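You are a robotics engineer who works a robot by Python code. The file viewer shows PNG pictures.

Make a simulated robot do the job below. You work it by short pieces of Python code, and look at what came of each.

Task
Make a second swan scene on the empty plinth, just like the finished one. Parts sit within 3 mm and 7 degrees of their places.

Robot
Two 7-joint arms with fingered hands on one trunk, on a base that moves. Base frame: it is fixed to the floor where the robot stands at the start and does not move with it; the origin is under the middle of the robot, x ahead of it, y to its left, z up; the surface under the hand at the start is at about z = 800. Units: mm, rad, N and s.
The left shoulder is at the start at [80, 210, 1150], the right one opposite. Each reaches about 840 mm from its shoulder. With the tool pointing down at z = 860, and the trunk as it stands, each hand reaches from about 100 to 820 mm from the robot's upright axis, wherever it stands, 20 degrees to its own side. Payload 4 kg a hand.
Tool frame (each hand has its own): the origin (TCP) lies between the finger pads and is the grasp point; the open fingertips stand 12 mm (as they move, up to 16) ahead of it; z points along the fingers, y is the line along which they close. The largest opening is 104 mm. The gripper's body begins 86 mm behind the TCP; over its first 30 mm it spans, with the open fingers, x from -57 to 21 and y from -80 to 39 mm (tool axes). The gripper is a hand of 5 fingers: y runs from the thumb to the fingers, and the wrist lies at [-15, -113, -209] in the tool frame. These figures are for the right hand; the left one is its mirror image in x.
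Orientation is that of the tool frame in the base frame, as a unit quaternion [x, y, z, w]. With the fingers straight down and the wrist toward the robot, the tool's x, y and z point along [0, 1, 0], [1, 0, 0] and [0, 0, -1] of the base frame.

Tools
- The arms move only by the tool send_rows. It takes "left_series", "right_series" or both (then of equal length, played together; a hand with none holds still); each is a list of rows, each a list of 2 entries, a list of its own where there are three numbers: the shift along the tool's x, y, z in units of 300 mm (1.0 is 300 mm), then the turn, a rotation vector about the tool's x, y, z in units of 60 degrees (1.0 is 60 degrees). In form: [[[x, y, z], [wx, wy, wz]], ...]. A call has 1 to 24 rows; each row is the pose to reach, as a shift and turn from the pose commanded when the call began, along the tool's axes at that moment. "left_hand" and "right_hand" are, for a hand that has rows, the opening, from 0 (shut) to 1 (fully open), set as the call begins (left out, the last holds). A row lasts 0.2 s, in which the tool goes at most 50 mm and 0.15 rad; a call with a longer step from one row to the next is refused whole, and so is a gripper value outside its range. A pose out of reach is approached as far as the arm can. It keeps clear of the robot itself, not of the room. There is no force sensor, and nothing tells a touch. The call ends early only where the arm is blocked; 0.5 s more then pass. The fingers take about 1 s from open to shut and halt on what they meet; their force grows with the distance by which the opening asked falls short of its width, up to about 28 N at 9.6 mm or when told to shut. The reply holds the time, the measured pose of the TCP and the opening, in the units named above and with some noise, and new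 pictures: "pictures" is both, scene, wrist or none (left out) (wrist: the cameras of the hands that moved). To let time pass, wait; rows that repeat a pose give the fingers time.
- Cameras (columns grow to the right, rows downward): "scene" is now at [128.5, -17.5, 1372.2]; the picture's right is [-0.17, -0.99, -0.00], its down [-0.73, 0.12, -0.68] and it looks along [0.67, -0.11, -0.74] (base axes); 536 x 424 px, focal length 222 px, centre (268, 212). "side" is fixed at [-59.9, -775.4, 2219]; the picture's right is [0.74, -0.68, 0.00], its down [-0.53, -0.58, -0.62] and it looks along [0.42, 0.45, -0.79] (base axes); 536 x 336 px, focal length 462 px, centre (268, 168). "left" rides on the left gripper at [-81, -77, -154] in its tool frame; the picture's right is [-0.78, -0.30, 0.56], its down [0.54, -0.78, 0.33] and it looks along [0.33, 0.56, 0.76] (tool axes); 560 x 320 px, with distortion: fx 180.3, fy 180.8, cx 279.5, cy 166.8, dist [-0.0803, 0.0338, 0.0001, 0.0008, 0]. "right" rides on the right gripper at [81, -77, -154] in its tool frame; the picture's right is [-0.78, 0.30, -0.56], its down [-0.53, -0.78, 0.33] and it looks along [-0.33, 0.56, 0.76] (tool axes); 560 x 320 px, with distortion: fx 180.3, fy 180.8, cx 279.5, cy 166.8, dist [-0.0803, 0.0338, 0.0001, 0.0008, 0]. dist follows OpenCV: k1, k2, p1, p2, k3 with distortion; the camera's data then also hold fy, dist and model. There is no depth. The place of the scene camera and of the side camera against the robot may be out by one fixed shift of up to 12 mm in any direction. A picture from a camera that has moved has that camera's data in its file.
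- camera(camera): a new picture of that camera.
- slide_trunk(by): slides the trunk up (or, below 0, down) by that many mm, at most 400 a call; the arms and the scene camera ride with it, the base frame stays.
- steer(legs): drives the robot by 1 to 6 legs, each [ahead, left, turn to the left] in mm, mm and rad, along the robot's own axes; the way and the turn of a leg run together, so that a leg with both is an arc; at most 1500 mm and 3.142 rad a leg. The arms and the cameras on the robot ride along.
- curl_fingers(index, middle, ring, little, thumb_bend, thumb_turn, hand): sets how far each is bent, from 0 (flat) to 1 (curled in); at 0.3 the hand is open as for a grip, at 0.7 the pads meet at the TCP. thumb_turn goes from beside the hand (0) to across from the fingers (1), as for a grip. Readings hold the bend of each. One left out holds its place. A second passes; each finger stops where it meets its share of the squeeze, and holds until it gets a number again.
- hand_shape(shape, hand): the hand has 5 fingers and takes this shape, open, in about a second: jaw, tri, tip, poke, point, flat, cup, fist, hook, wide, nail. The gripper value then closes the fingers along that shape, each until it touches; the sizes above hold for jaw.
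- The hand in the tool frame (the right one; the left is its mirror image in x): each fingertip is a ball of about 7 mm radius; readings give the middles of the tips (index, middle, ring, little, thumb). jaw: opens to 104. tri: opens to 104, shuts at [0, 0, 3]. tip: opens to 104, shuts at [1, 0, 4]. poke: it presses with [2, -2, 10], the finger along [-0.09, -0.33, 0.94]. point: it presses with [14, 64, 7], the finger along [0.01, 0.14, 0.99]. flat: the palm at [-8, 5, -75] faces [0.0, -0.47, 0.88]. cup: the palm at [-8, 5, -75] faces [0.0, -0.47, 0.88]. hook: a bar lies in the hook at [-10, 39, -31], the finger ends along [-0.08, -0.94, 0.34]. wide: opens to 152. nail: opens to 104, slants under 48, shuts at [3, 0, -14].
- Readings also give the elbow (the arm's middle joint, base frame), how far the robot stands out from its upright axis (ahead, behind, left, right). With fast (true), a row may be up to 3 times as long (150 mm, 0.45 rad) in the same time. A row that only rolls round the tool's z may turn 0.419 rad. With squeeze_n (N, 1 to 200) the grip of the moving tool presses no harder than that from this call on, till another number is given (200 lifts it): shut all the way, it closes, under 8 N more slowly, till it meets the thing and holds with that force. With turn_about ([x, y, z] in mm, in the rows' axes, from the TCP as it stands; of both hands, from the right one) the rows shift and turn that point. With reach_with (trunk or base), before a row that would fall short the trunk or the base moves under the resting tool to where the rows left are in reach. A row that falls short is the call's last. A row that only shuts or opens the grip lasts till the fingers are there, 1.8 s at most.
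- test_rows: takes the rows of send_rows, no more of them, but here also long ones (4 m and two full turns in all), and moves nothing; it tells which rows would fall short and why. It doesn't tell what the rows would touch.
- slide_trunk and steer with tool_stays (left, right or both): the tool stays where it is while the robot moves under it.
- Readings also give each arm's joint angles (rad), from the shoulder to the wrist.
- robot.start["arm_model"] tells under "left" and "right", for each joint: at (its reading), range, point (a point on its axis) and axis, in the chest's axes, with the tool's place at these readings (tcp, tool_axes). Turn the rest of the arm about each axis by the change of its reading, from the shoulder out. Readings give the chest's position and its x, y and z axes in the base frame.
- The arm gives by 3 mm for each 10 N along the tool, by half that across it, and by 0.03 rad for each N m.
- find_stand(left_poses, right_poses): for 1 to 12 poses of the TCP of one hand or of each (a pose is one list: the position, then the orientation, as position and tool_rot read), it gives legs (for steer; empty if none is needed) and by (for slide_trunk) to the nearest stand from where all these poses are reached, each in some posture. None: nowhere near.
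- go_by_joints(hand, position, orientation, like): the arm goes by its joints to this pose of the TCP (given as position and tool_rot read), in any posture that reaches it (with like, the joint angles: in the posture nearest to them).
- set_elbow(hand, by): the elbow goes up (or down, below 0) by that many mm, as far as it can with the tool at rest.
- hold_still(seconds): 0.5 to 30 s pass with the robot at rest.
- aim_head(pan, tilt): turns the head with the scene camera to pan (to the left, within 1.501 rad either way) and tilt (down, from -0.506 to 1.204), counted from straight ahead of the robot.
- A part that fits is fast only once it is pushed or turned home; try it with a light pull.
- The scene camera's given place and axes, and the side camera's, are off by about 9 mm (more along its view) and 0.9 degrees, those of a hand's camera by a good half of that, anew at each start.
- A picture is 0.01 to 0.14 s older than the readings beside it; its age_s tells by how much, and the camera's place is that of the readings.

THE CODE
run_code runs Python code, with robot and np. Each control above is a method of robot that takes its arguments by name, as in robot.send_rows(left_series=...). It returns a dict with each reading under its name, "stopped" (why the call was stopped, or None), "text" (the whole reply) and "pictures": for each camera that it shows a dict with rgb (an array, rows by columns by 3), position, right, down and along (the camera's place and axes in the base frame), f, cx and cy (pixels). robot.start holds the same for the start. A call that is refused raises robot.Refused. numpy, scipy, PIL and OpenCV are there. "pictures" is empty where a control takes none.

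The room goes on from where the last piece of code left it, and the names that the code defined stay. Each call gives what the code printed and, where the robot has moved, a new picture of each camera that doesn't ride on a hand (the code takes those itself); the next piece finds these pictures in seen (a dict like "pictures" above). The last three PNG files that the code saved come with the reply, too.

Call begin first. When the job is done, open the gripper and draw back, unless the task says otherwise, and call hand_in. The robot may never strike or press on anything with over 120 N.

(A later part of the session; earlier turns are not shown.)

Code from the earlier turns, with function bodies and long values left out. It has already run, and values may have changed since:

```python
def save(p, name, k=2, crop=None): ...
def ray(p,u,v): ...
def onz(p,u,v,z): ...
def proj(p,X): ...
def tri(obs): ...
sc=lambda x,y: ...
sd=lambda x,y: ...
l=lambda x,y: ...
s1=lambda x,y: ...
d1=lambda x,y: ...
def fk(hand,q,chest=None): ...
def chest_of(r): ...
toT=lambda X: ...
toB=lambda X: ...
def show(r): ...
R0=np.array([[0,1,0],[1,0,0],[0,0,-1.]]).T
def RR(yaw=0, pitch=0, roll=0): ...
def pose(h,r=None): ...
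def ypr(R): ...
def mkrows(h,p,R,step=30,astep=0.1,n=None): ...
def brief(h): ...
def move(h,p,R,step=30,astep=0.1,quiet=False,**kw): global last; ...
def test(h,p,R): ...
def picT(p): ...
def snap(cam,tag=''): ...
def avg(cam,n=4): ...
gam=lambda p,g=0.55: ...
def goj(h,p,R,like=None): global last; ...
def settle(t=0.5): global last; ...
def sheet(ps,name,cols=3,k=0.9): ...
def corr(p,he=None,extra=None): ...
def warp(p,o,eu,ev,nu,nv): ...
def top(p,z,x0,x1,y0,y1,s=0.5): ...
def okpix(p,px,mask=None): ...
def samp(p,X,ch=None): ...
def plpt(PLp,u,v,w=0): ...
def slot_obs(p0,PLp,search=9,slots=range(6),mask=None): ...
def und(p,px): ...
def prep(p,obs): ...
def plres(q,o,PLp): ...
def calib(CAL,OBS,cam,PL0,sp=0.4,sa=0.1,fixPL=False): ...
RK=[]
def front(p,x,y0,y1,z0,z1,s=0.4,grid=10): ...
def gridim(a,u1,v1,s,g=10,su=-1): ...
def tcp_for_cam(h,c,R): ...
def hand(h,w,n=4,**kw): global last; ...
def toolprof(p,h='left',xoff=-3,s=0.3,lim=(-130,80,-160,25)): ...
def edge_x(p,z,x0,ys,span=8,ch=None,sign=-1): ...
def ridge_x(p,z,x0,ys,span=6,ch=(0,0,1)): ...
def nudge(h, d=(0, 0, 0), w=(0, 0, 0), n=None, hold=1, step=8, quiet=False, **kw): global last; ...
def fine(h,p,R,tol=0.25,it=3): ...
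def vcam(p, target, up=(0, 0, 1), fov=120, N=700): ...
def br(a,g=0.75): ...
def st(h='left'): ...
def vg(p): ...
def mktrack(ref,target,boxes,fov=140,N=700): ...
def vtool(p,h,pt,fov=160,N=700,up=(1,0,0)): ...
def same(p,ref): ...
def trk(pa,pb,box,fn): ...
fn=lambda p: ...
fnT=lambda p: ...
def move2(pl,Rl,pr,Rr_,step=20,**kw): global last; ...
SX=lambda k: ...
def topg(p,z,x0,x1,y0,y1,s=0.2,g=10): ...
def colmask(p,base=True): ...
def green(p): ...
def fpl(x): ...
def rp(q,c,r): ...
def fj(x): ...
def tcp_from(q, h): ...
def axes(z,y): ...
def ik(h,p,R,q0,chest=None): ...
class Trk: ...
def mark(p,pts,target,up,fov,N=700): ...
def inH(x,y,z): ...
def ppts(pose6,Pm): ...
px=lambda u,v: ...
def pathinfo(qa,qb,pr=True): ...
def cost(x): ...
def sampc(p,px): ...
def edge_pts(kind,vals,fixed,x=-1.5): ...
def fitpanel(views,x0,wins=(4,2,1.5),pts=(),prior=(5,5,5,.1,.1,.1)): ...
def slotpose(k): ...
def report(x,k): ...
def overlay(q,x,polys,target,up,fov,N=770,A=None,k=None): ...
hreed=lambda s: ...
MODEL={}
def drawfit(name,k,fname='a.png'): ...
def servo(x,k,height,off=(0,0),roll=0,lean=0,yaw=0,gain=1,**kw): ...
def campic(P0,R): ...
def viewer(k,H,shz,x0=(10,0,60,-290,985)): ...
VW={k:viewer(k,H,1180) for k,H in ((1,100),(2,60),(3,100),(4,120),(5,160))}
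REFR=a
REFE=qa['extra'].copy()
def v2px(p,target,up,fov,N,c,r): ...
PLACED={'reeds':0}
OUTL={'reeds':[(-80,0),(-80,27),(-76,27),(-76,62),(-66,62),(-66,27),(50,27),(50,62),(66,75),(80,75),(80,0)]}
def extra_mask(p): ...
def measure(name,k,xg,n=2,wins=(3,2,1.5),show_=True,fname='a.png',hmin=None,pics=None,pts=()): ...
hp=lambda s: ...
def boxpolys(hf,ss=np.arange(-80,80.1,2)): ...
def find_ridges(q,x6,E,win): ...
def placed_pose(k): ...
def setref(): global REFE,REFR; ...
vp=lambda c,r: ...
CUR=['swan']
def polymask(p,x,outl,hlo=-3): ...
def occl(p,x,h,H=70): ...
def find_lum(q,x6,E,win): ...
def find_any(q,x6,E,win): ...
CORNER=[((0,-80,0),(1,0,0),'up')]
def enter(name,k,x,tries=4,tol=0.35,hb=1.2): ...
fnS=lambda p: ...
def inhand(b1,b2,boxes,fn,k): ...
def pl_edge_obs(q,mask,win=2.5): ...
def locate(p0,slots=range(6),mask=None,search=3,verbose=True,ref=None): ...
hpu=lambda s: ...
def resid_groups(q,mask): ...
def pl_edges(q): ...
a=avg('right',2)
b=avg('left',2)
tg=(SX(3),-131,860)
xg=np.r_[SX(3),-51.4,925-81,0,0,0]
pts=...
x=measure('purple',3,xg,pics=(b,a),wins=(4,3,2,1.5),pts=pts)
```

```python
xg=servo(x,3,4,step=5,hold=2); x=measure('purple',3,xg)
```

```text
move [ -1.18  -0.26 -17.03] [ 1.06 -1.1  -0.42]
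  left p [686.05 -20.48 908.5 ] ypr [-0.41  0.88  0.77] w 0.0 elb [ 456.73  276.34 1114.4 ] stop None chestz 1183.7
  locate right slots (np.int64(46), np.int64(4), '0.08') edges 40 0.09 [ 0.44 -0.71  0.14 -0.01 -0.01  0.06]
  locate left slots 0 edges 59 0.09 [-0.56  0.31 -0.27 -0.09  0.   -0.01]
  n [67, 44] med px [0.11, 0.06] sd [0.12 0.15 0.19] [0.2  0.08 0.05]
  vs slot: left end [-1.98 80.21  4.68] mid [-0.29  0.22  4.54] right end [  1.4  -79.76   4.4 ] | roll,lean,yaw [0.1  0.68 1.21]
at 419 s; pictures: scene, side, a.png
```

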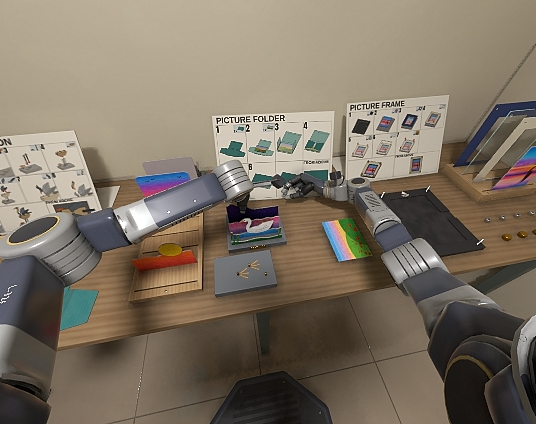

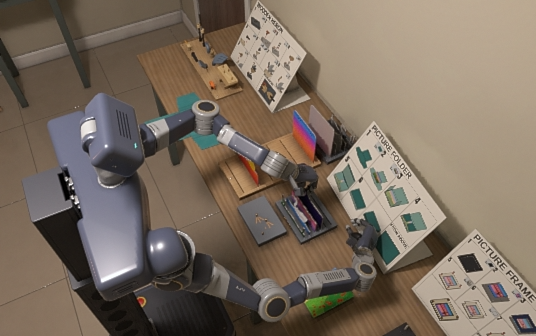

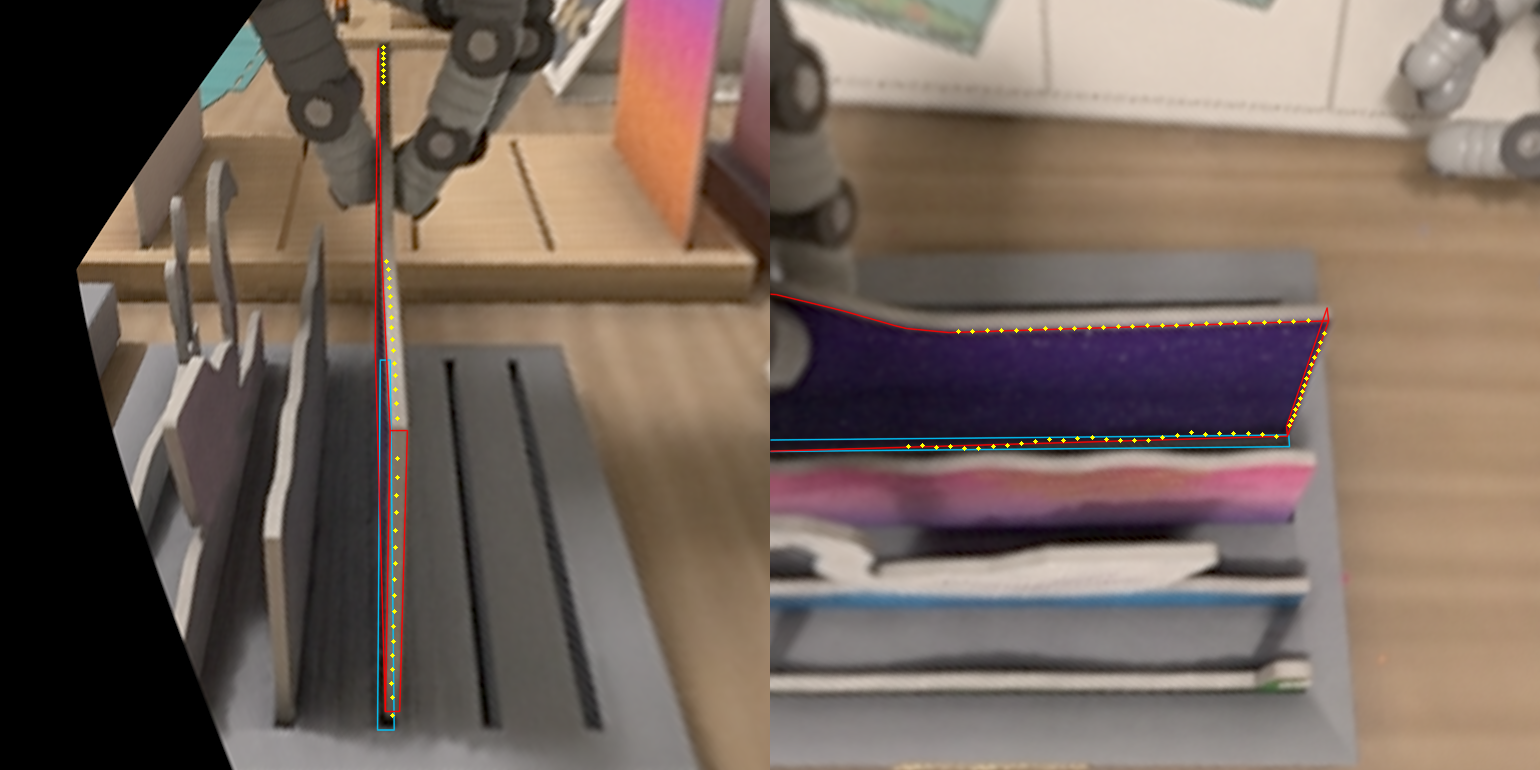

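```python
x,ok=enter('purple',3,x,tries=3); print(ok)
```

```text
move [ 0.94 -0.2  -3.25] [-0.01  0.   -1.21]
  left p [688.25 -19.39 903.9 ] ypr [-1.71  0.78  0.85] w 0.0 elb [ 455.9   276.75 1112.9 ] stop None chestz 1183.7
  locate right slots (np.int64(46), np.int64(4), '0.09') edges 40 0.09 [ 0.45 -0.77  0.07  0.   -0.02  0.06]
  locate left slots 0 edges 58 0.08 [-0.72  0.39  0.06 -0.04 -0.01 -0.04]
  n [67, 44] med px [0.11, 0.12] sd [0.12 0.14 0.2 ] [0.19 0.08 0.05]
  vs slot: left end [-0.35 80.48  2.5 ] mid [-0.11  0.49  1.42] right end [  0.14 -79.5    0.33] | roll,lean,yaw [0.77 1.26 0.18]
  ENTER
  left p [688.77 -20.18 898.8 ] ypr [-1.71  0.87  0.78] w 0.0 elb [ 453.45  276.62 1107.7 ] stop None chestz 1183.7
  locate right slots (np.int64(46), np.int64(4), '0.11') edges 40 0.08 [ 0.42 -0.89  0.05  0.01 -0.02  0.05]
  locate left slots 0 edges 59 0.08 [-0.09  2.29  0.72 -0.02 -0.04 -0.07]
  n [39, 37] med px [0.09, 0.03] sd [0.18 0.16 0.2 ] [0.22 0.12 0.06]
  vs slot: left end [ 0.44 80.6  -2.73] mid [ 0.36  0.6  -3.45] right end [  0.28 -79.39  -4.17] | roll,lean,yaw [ 0.52  0.81 -0.06]
True
at 421 s; pictures: scene, side, a.png
```

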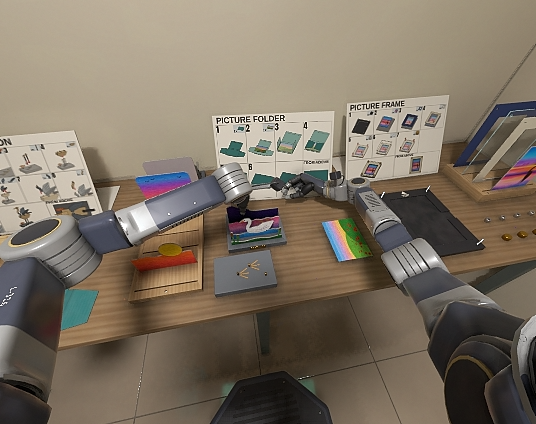

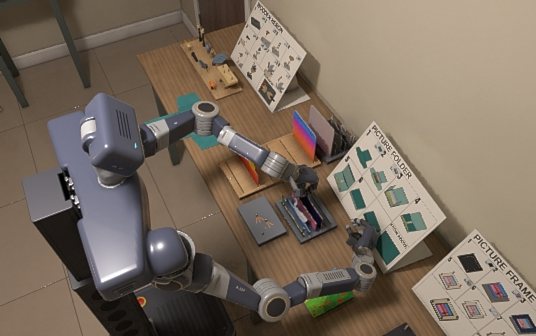

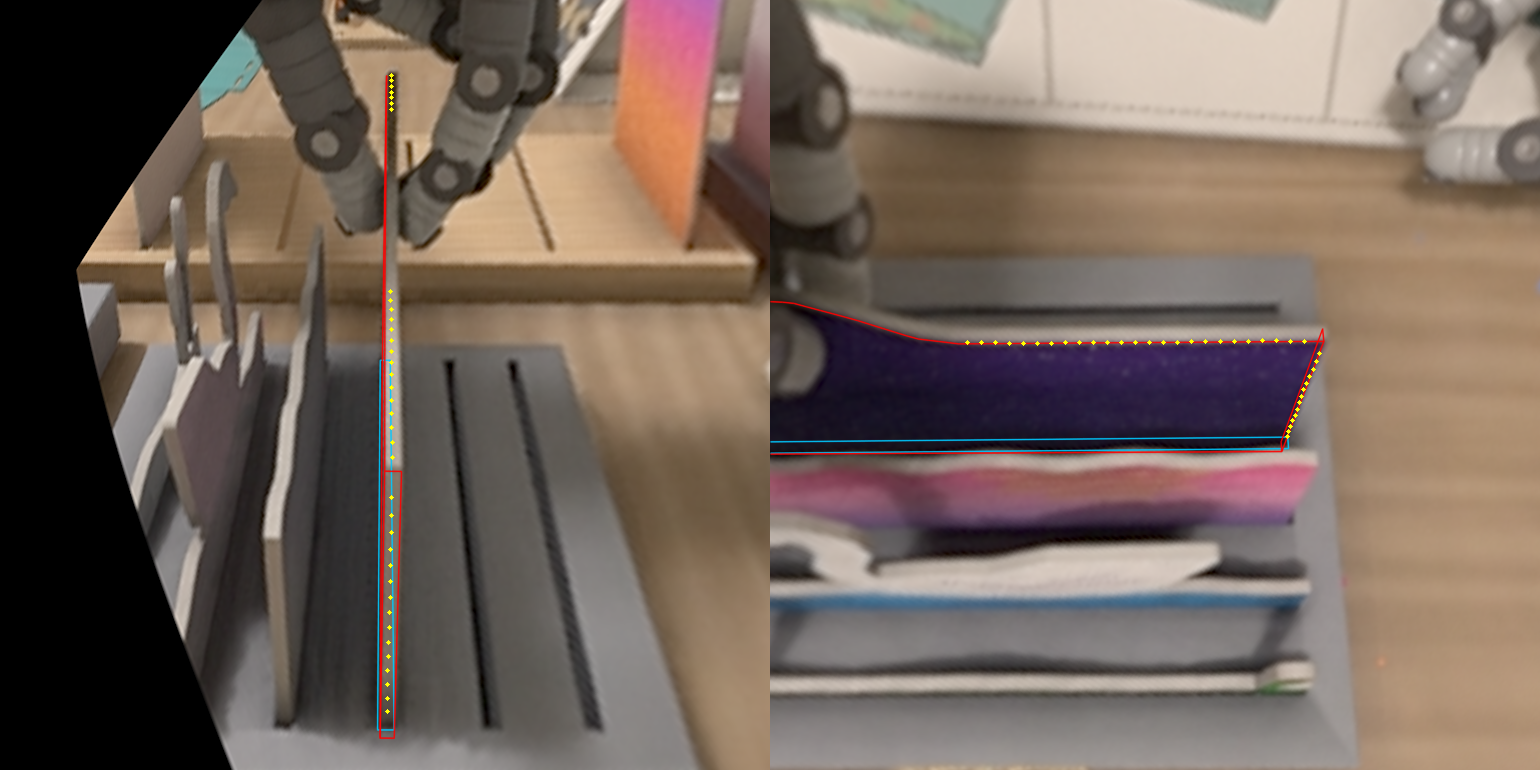

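```python
nudge('left',(-0.4,-0.3,-7.5),step=1.5,hold=1)
x=measure('purple',3,x+np.r_[0,0,-7.5,0,0,0],wins=(2.5,1.5),hmin=15)
```

```text
left p [687.67 -19.54 893.4 ] ypr [-1.71  0.78  0.85] w 0.0 elb [ 453.82  277.96 1105.9 ] stop None chestz 1183.7
  locate right slots (np.int64(46), np.int64(4), '0.10') edges 40 0.09 [ 0.42 -0.85  0.05  0.    0.01  0.04]
  locate left slots 0 edges 57 0.05 [ 0.45 -0.33  0.81 -0.14 -0.04 -0.11]
  n [37, 35] med px [0.09, 0.03] sd [0.21 0.2  0.23] [0.27 0.15 0.07]
  vs slot: left end [ -0.12  80.31 -10.12] mid [ -0.15   0.31 -10.24] right end [ -0.18 -79.69 -10.35] | roll,lean,yaw [ 0.08  0.17 -0.02]
at 423 s; pictures: scene, side, a.png
```

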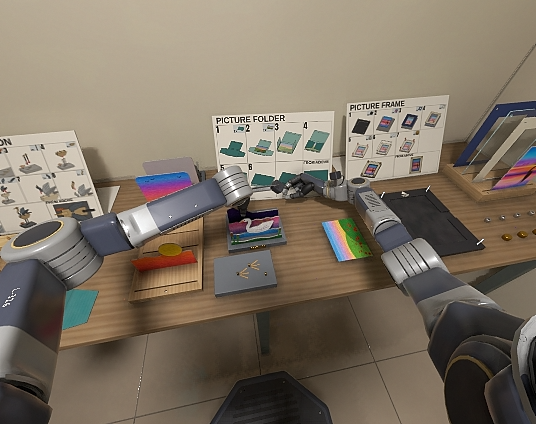

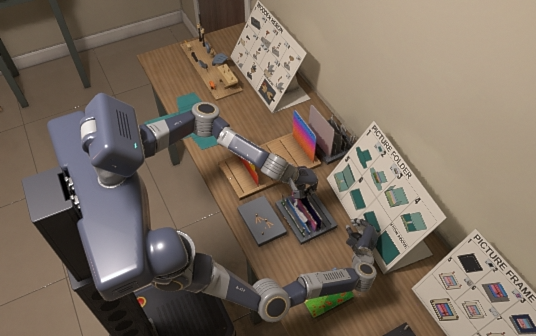

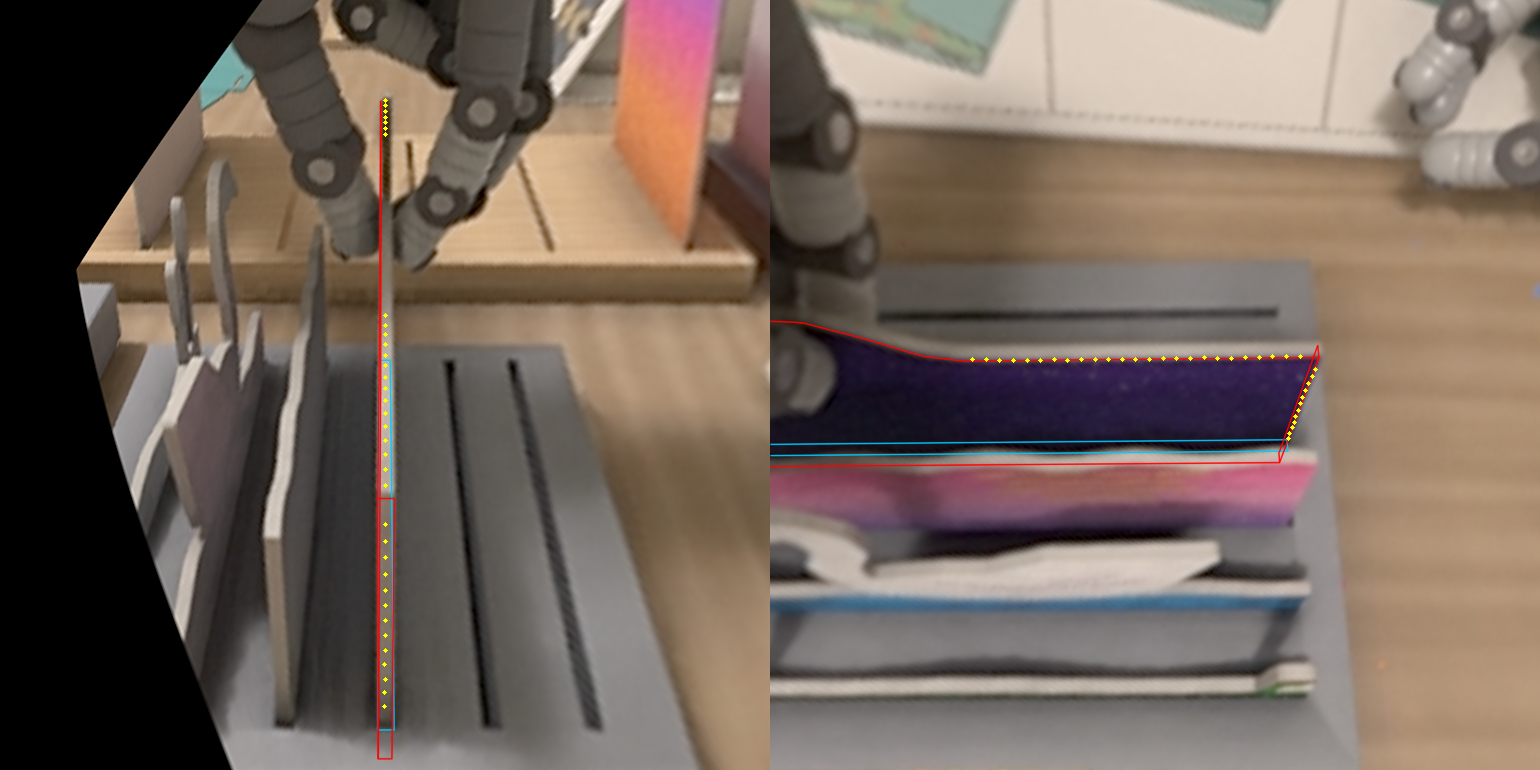

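```python
hand('left',11,4)
x=measure('purple',3,x+np.r_[0,0,-1.5,0,0,0],wins=(2.5,1.5),hmin=15)
nudge('left',(0,0,30),step=6,hold=0); nudge('left',(0,0,60),step=15)
PLACED['purple']=3
```

```text
left width 9.5 tips [[-7.5, 13.6, 5.1], [8.2, 12.9, 3.9], [25.4, -6.6, -56.4], [36.2, -9.1, -62.2], [0.2, -14.9, 2.8]] [0.65, 0.65, 0.95, 0.96, 0.66, 1.0]
  locate right slots (np.int64(46), np.int64(4), '0.08') edges 40 0.11 [ 0.34 -0.9   0.1   0.01 -0.01  0.04]
  locate left slots (np.int64(1), np.int64(0), '0.08') edges 56 0.05 [ 0.56 -0.18  0.61 -0.14 -0.03 -0.1 ]
  n [37, 35] med px [0.1, 0.02] sd [0.22 0.2  0.22] [0.25 0.15 0.07]
  vs slot: left end [ -0.01  80.32 -12.75] mid [  0.24   0.32 -12.44] right end [  0.5  -79.68 -12.12] | roll,lean,yaw [-0.23  0.22  0.18]
  left p [686.51 -20.26 922.7 ] ypr [-1.71  0.87  0.78] w 9.5 elb [ 455.88  276.02 1118.4 ] stop None chestz 1183.7
  left p [688.59 -19.92 982.8 ] ypr [-1.71  0.78  0.85] w 9.5 elb [ 460.91  275.37 1146.2 ] stop None chestz 1185.8
at 427 s; pictures: scene, side, a.png
```

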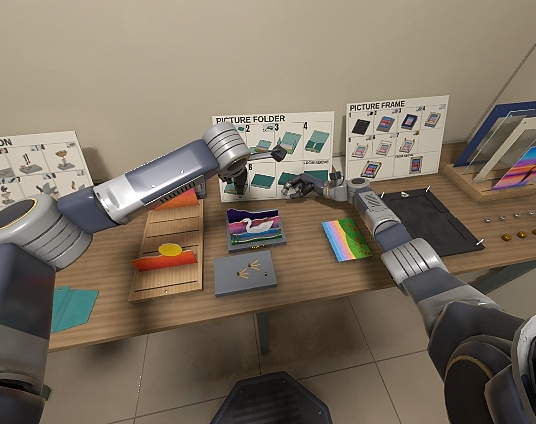

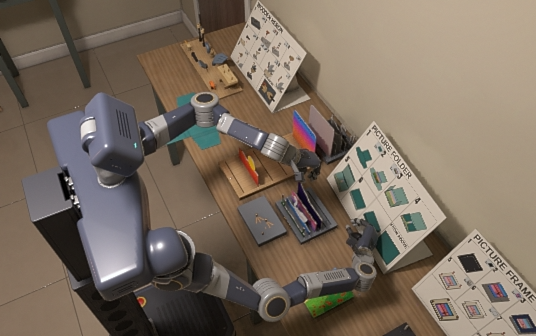

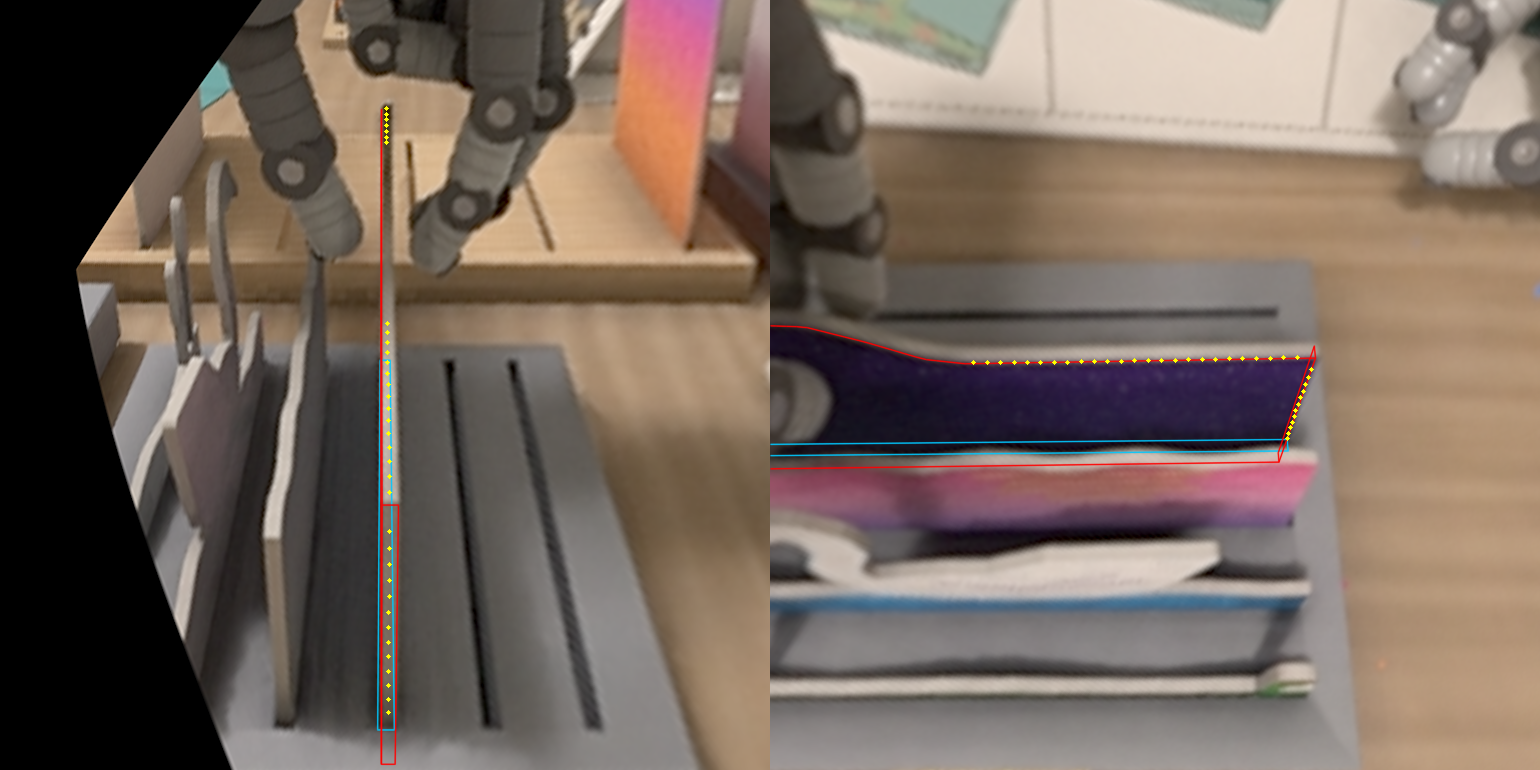

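```python
print(VW[3][0],VW[4][0],VW[5][0], st('right'))
print(test('right',*VW[4]))
print(test('right',*VW[5]))
print(test('left',np.array([580.7,183,975]),R0))
sheet([front(corr(RK[i]),579.2,115,315,800,945,0.3) for i in (1,2,3)],'a.png',3,0.8)
```

```text
[ 778.27 -180.81  855.22] [ 788.96 -178.95  864.73] [ 791.37 -178.9   869.09] [ 776.37 -182.67  856.3    20.71   17.23   56.24]
every row is in reach
right fingertips at the last pose, as now bent (base frame): [[730.0, -368.0, 871.0], [727.0, -376.0, 855.0], [693.0, -428.0, 869.0], [689.0, -439.0, 861.0], [706.0, -367.0, 864.0]]
{'stopped': None, 'text': 'every row is in reach\nright fingertips at the last pose, as now bent (base frame): [[730.0, -368.0, 871.0], [727.0, -376.0, 855.0], [693.0, -428.0, 869.0], [689.0, -439.0, 861.0], [706.0, -367.0, 864.0]]', 'every row is in reach': '', 'right fingertips at the last pose, as now bent (base frame)': [[730.0, -368.0, 871.0], [727.0, -376.0, 855.0], [693.0, -428.0, 869.0], [689.0, -439.0, 861.0], [706.0, -367.0, 864.0]], 'pictures': {}}
every row is in reach
right fingertips at the last pose, as now bent (base frame): [[733.0, -369.0, 874.0], [728.0, -376.0, 858.0], [696.0, -429.0, 873.0], [690.0, -440.0, 866.0], [708.0, -367.0, 870.0]]
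{'stopped': None, 'text': 'every row is in reach\nright fingertips at the last pose, as now bent (base frame): [[733.0, -369.0, 874.0], [728.0, -376.0, 858.0], [696.0, -429.0, 873.0], [690.0, -440.0, 866.0], [708.0, -367.0, 870.0]]', 'every row is in reach': '', 'right fingertips at the last pose, as now bent (base frame)': [[733.0, -369.0, 874.0], [728.0, -376.0, 858.0], [696.0, -429.0, 873.0], [690.0, -440.0, 866.0], [708.0, -367.0, 870.0]], 'pictures': {}}
every row is in reach
left fingertips at the last pose, as now bent (base frame): [[617.0, 19.0, 969.0], [621.0, 34.0, 970.0], [606.0, 56.0, 1029.0], [607.0, 67.0, 1036.0], [593.0, 34.0, 971.0]]
{'stopped': None, 'text': 'every row is in reach\nleft fingertips at the last pose, as now bent (base frame): [[617.0, 19.0, 969.0], [621.0, 34.0, 970.0], [606.0, 56.0, 1029.0], [607.0, 67.0, 1036.0], [593.0, 34.0, 971.0]]', 'every row is in reach': '', 'left fingertips at the last pose, as now bent (base frame)': [[617.0, 19.0, 969.0], [621.0, 34.0, 970.0], [606.0, 56.0, 1029.0], [607.0, 67.0, 1036.0], [593.0, 34.0, 971.0]], 'pictures': {}}
at 427 s; pictures: scene, side, a.png
```

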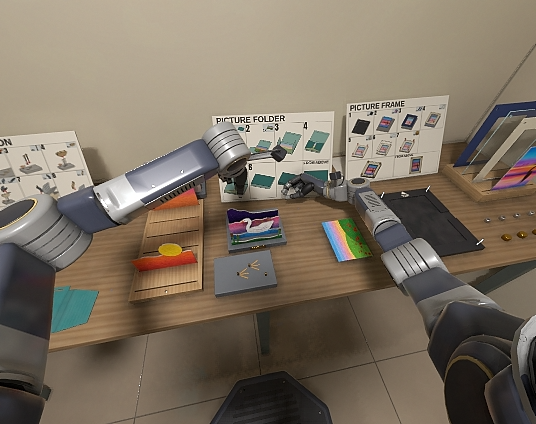

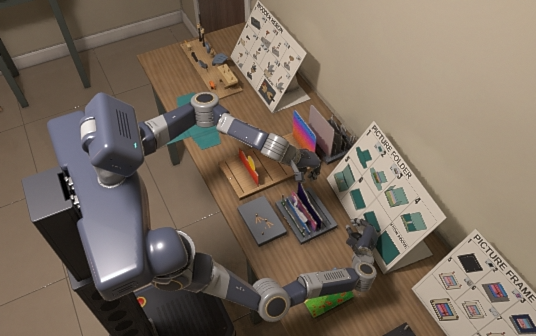

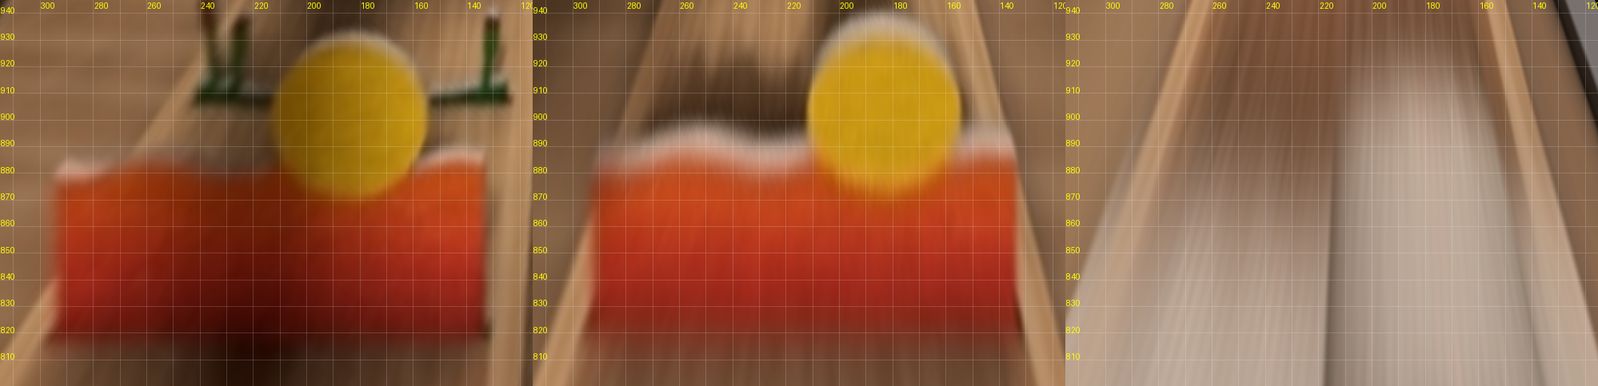

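```python
move('left',np.array([600,220,985]),R0,step=25,left_hand=16/104)
b1=avg('left',2)
move('right',*VW[4],step=6,astep=0.03)
q=setref(); print(SX(4))
im=overlay(q,placed_pose(4),[],(SX(4),-100,840),(0,0,1),220,k=4)
sheet([im,br(vcam(REFR,(581,215,880),fov=300,N=770))],'a.png',2,1)
save(front(corr(b1),579.2,115,315,800,945,0.2),'b.png',1); save(b1,'c.png',2)
```

```text
left p [598.78 218.81 984.2 ] ypr [-0.09  0.34 -0.12] w 12.6 elb [ 308.17  470.19 1119.3 ] stop None chestz 1180.9
  right p [ 788.62 -178.53  863.8 ] ypr [-2.48 -0.77 62.17] w 7.4 elb [ 372.51 -340.93 1005.8 ] stop None chestz 1186.4
  locate right slots (np.int64(46), np.int64(4), '0.19') edges 36 0.13 [ 0.34  1.03  2.46 -0.14  0.04 -0.03]
  viewer at [ 710.38 -274.75 1008.03]
709.3124017841975
at 432 s; pictures: scene, side, a.png, b.png, c.png
```

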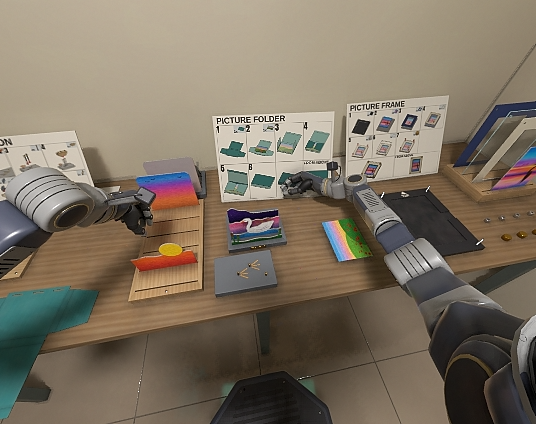

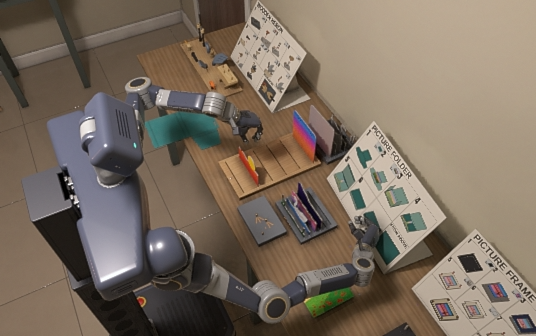

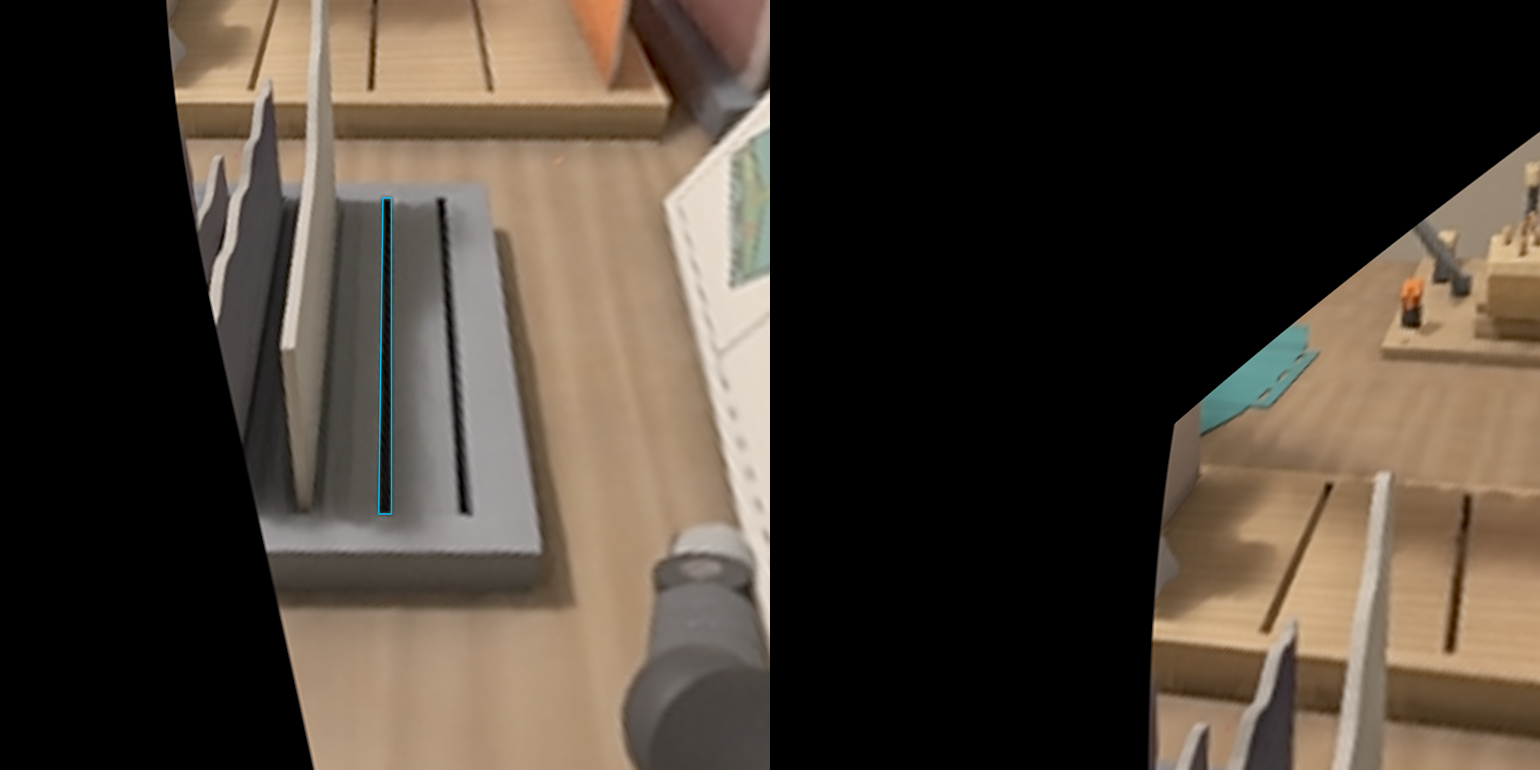

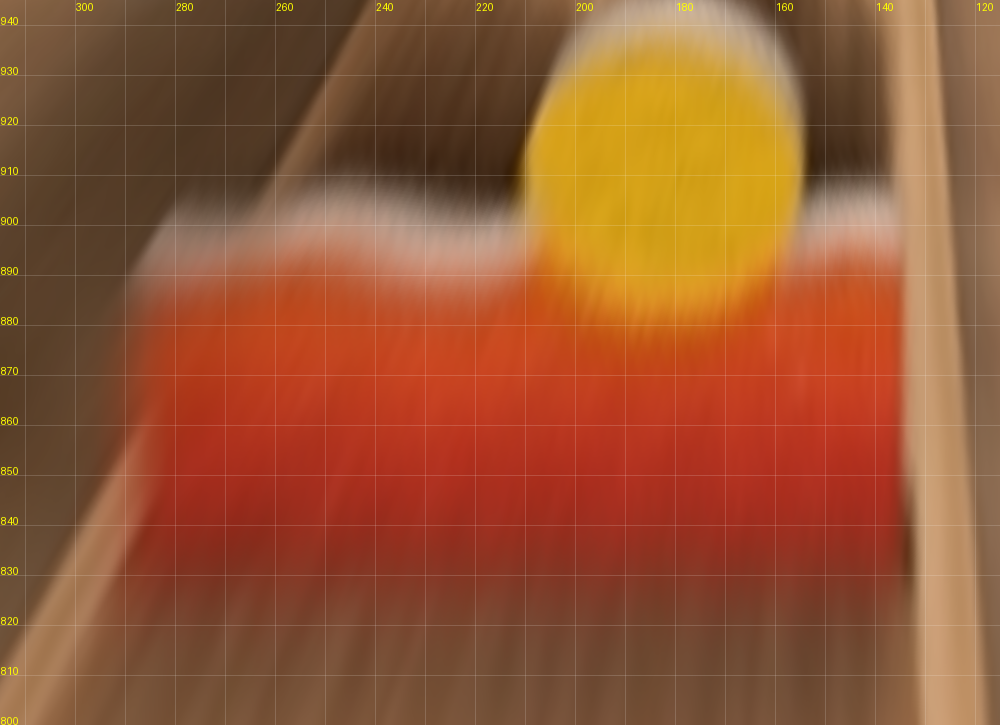

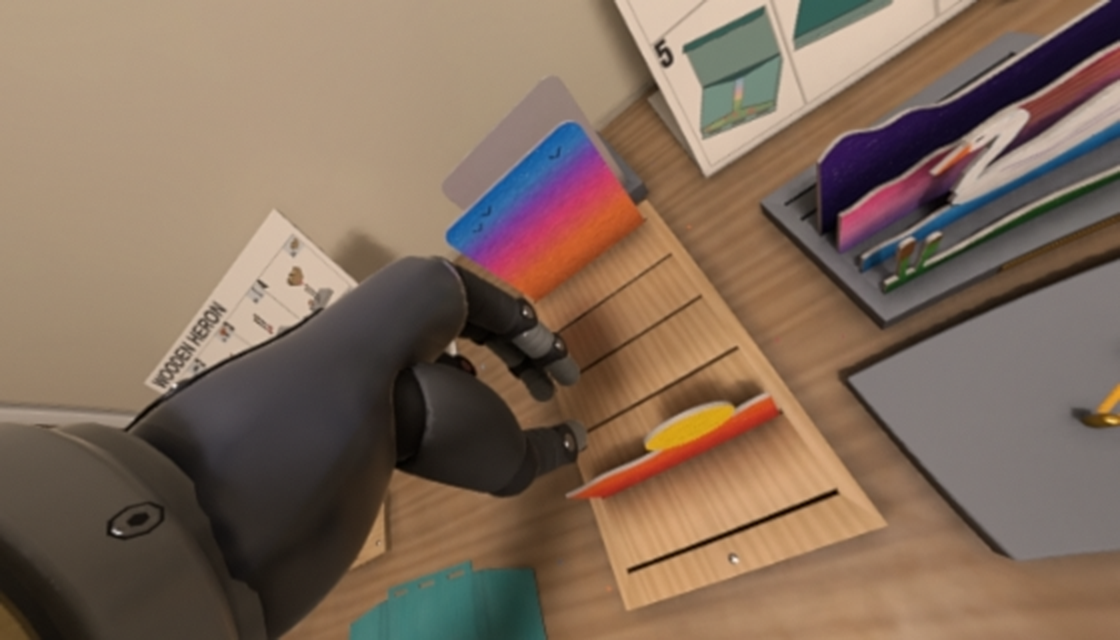

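```python
move('left',np.array([520,250,985]),R0,step=20)
b2=avg('left',3)
sheet([front(corr(b2),xx,115,315,800,945,0.25) for xx in (579.2,580.7)],'a.png',2,1); save(b2,'c.png',2)
save(topg(corr(b2),819.5,490,720,110,320,0.25),'b.png',1)
```

```text
left p [518.02 251.17 986.3 ] ypr [ 0.32 -0.07 -0.09] w 12.6 elb [ 227.98  493.71 1113.5 ] stop None chestz 1183.4
at 434 s; pictures: scene, side, a.png, c.png, b.png
```

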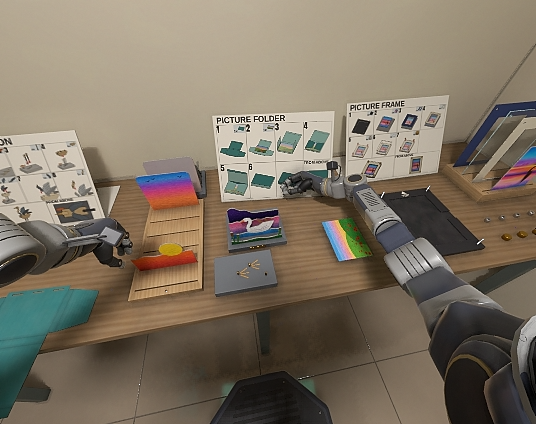

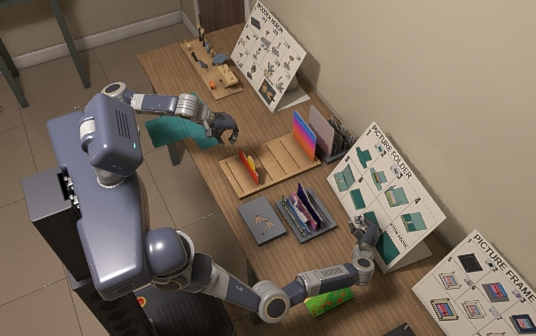

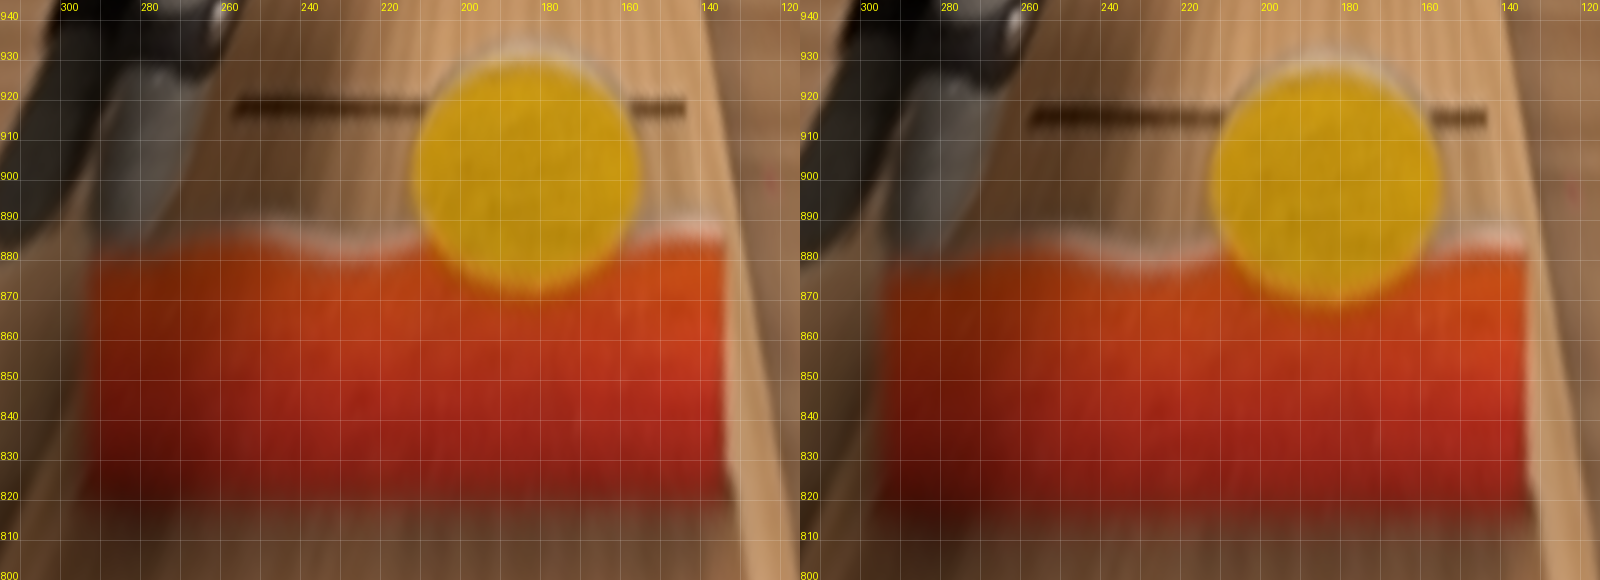

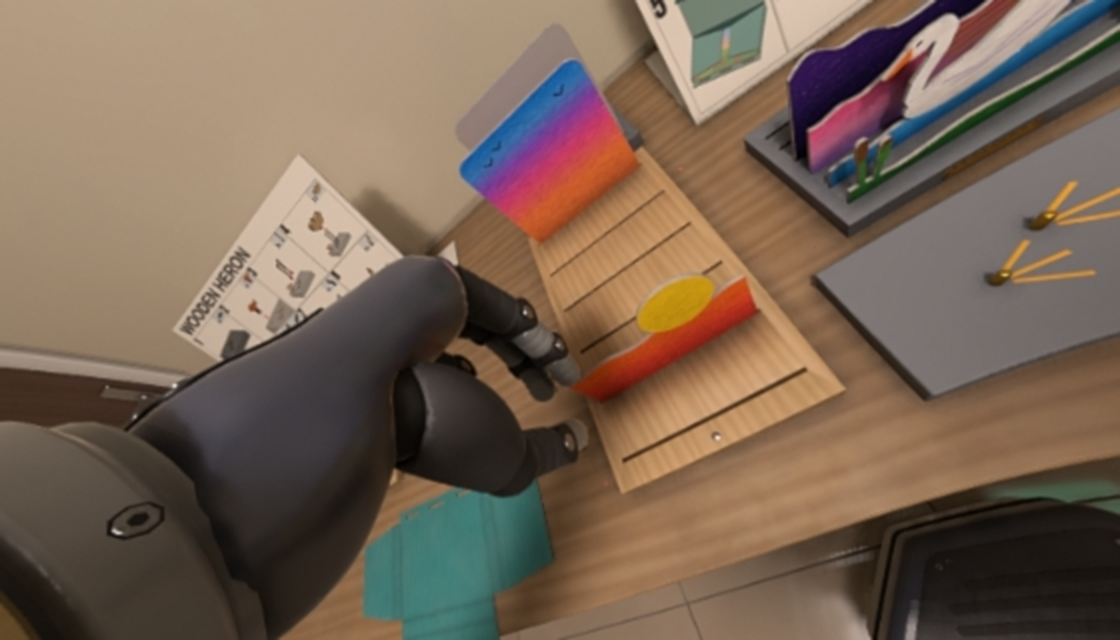

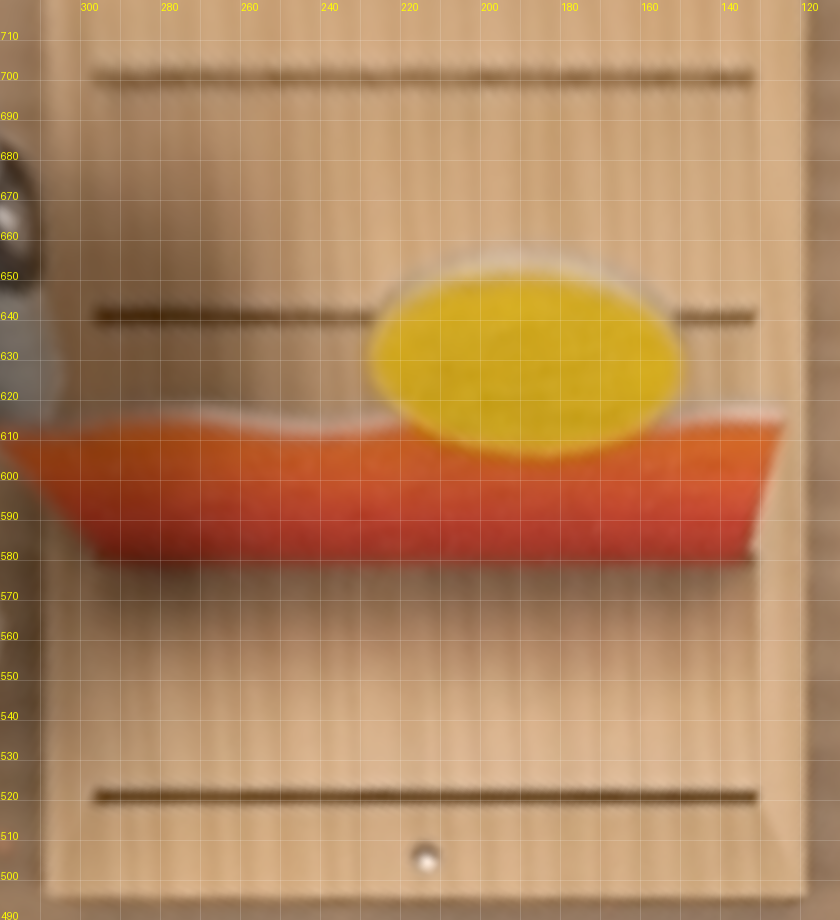

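```python
move('left',np.array([581.5,188.7,985]),R0,step=20)
T=Trk('left'); T.to((581.5,188.7,950),3)
b=avg('left',2)
sheet([br(vtool(b,'left',(0,0,-25),fov=150,N=700)),front(corr(b),580.3,115,290,800,975,0.25)],'a.png',2,1)
```

```text
  left p [584.57 188.61 985.4 ] ypr [-0.09 -0.25  0.05] w 12.6 elb [ 324.09  461.13 1119.7 ] stop None chestz 1186.5
  est [581.72 188.71 950.  ] read [582.36 188.76 950.    -0.09  -0.25   0.05]
at 437 s; pictures: scene, side, a.png
```

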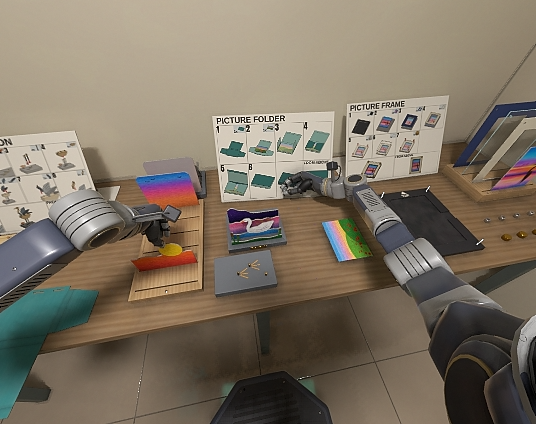

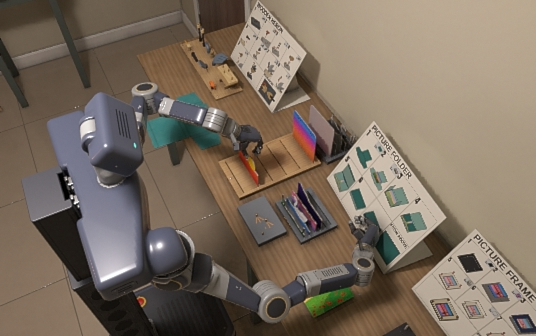

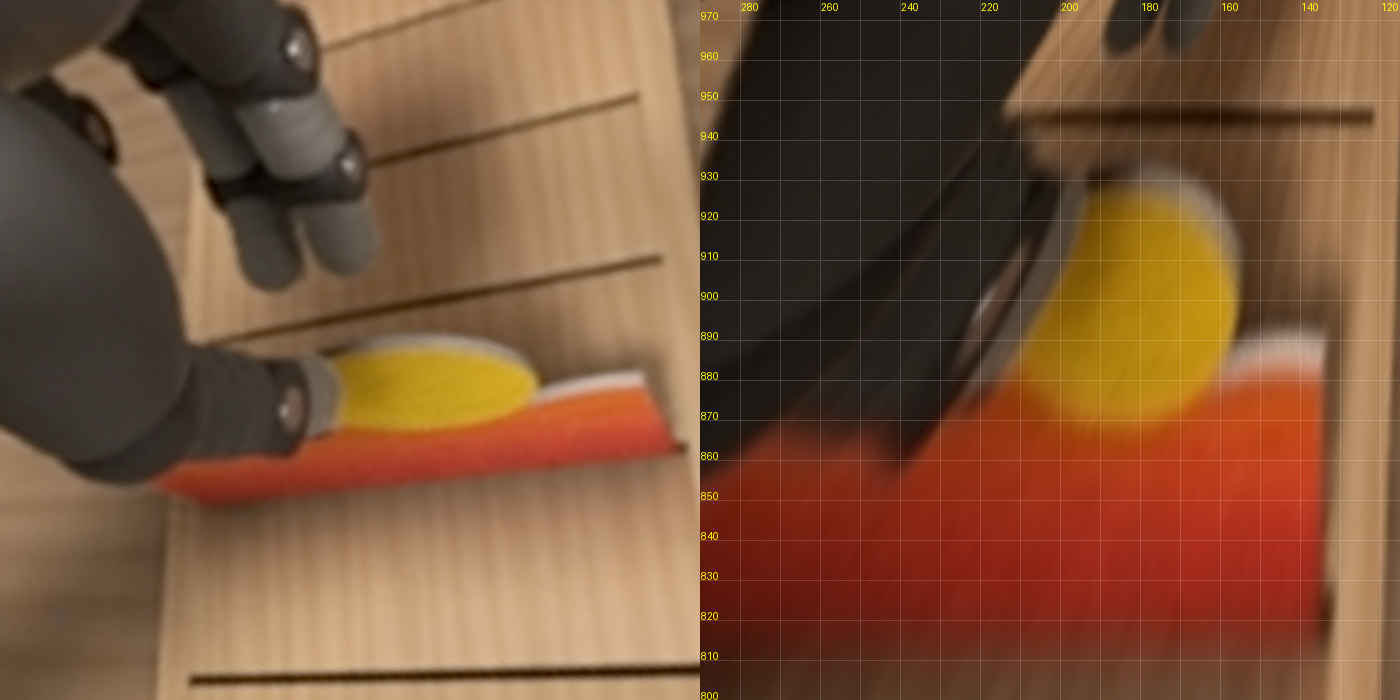

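```python
T.to((581.3,188.7,916),4)
b=avg('left',2)
sheet([br(vtool(b,'left',(0,0,-25),fov=150,N=700)),front(corr(b),579.8,115,290,800,975,0.25)],'a.png',2,1)
hb=lambda s:76.0+3*np.cos(2*np.pi*(np.asarray(s,float)-38)/55)
DS,DH,DR=-30.0,95.0,29.0
def hsun(s):
    s=np.asarray(s,float); d=np.clip(DR**2-(s-DS)**2,0,None)
    return np.where(d>0,np.maximum(DH+np.sqrt(d),hb(s)),hb(s))
def disc(th,x=-1.5):
    c,s_=np.cos(np.radians(th)),np.sin(np.radians(th))
    return ((x,DS-DR*c,DH+DR*s_),(0,s_,c),(0,c,-s_))
L=edge_pts('bottom',np.arange(-76,62,3.5),0)+edge_pts('right',np.arange(6,74,4.),-80)+edge_pts('top',np.arange(-77,-60,3.),hb)+[disc(t) for t in np.arange(-5,55,7.)]
Rr=[((0,-80,h_),(0,0,1),1) for h_ in np.arange(4,75,4.)]+[((0,s_,float(hb(s_))),(0,1,0),1) for s_ in np.arange(-77,-62,4.)]+[(disc(t,0)[0],disc(t,0)[1],1) for t in np.arange(-10,62,8.)]+CORNER*2
MODEL['sun']=dict(H=124,fov=200,zc=878,left=L,right=Rr,polys=boxpolys(lambda s:float(hb(s)))+[[disc(t)[0] for t in np.arange(0,361,10.)]])
OUTL['sun']=[(-80,0),(-80,79),(-56,79),(-59,95),(-50,116),(-30,124),(-10,116),(-1,95),(-4,79),(80,79),(80,0)]
CUR[0]='sun'
xr=np.r_[581.0,213.7,803.5,0,0,0]
qb=corr(b)
save(overlay(qb,xr,MODEL['sun']['polys'],(581,200,860),(1,0,0),200),'b.png',1)
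```

```text
est [581.22 188.73 915.92] read [580.66 188.93 915.4   -0.09  -0.25   0.05]
at 441 s; pictures: scene, side, a.png, b.png
```

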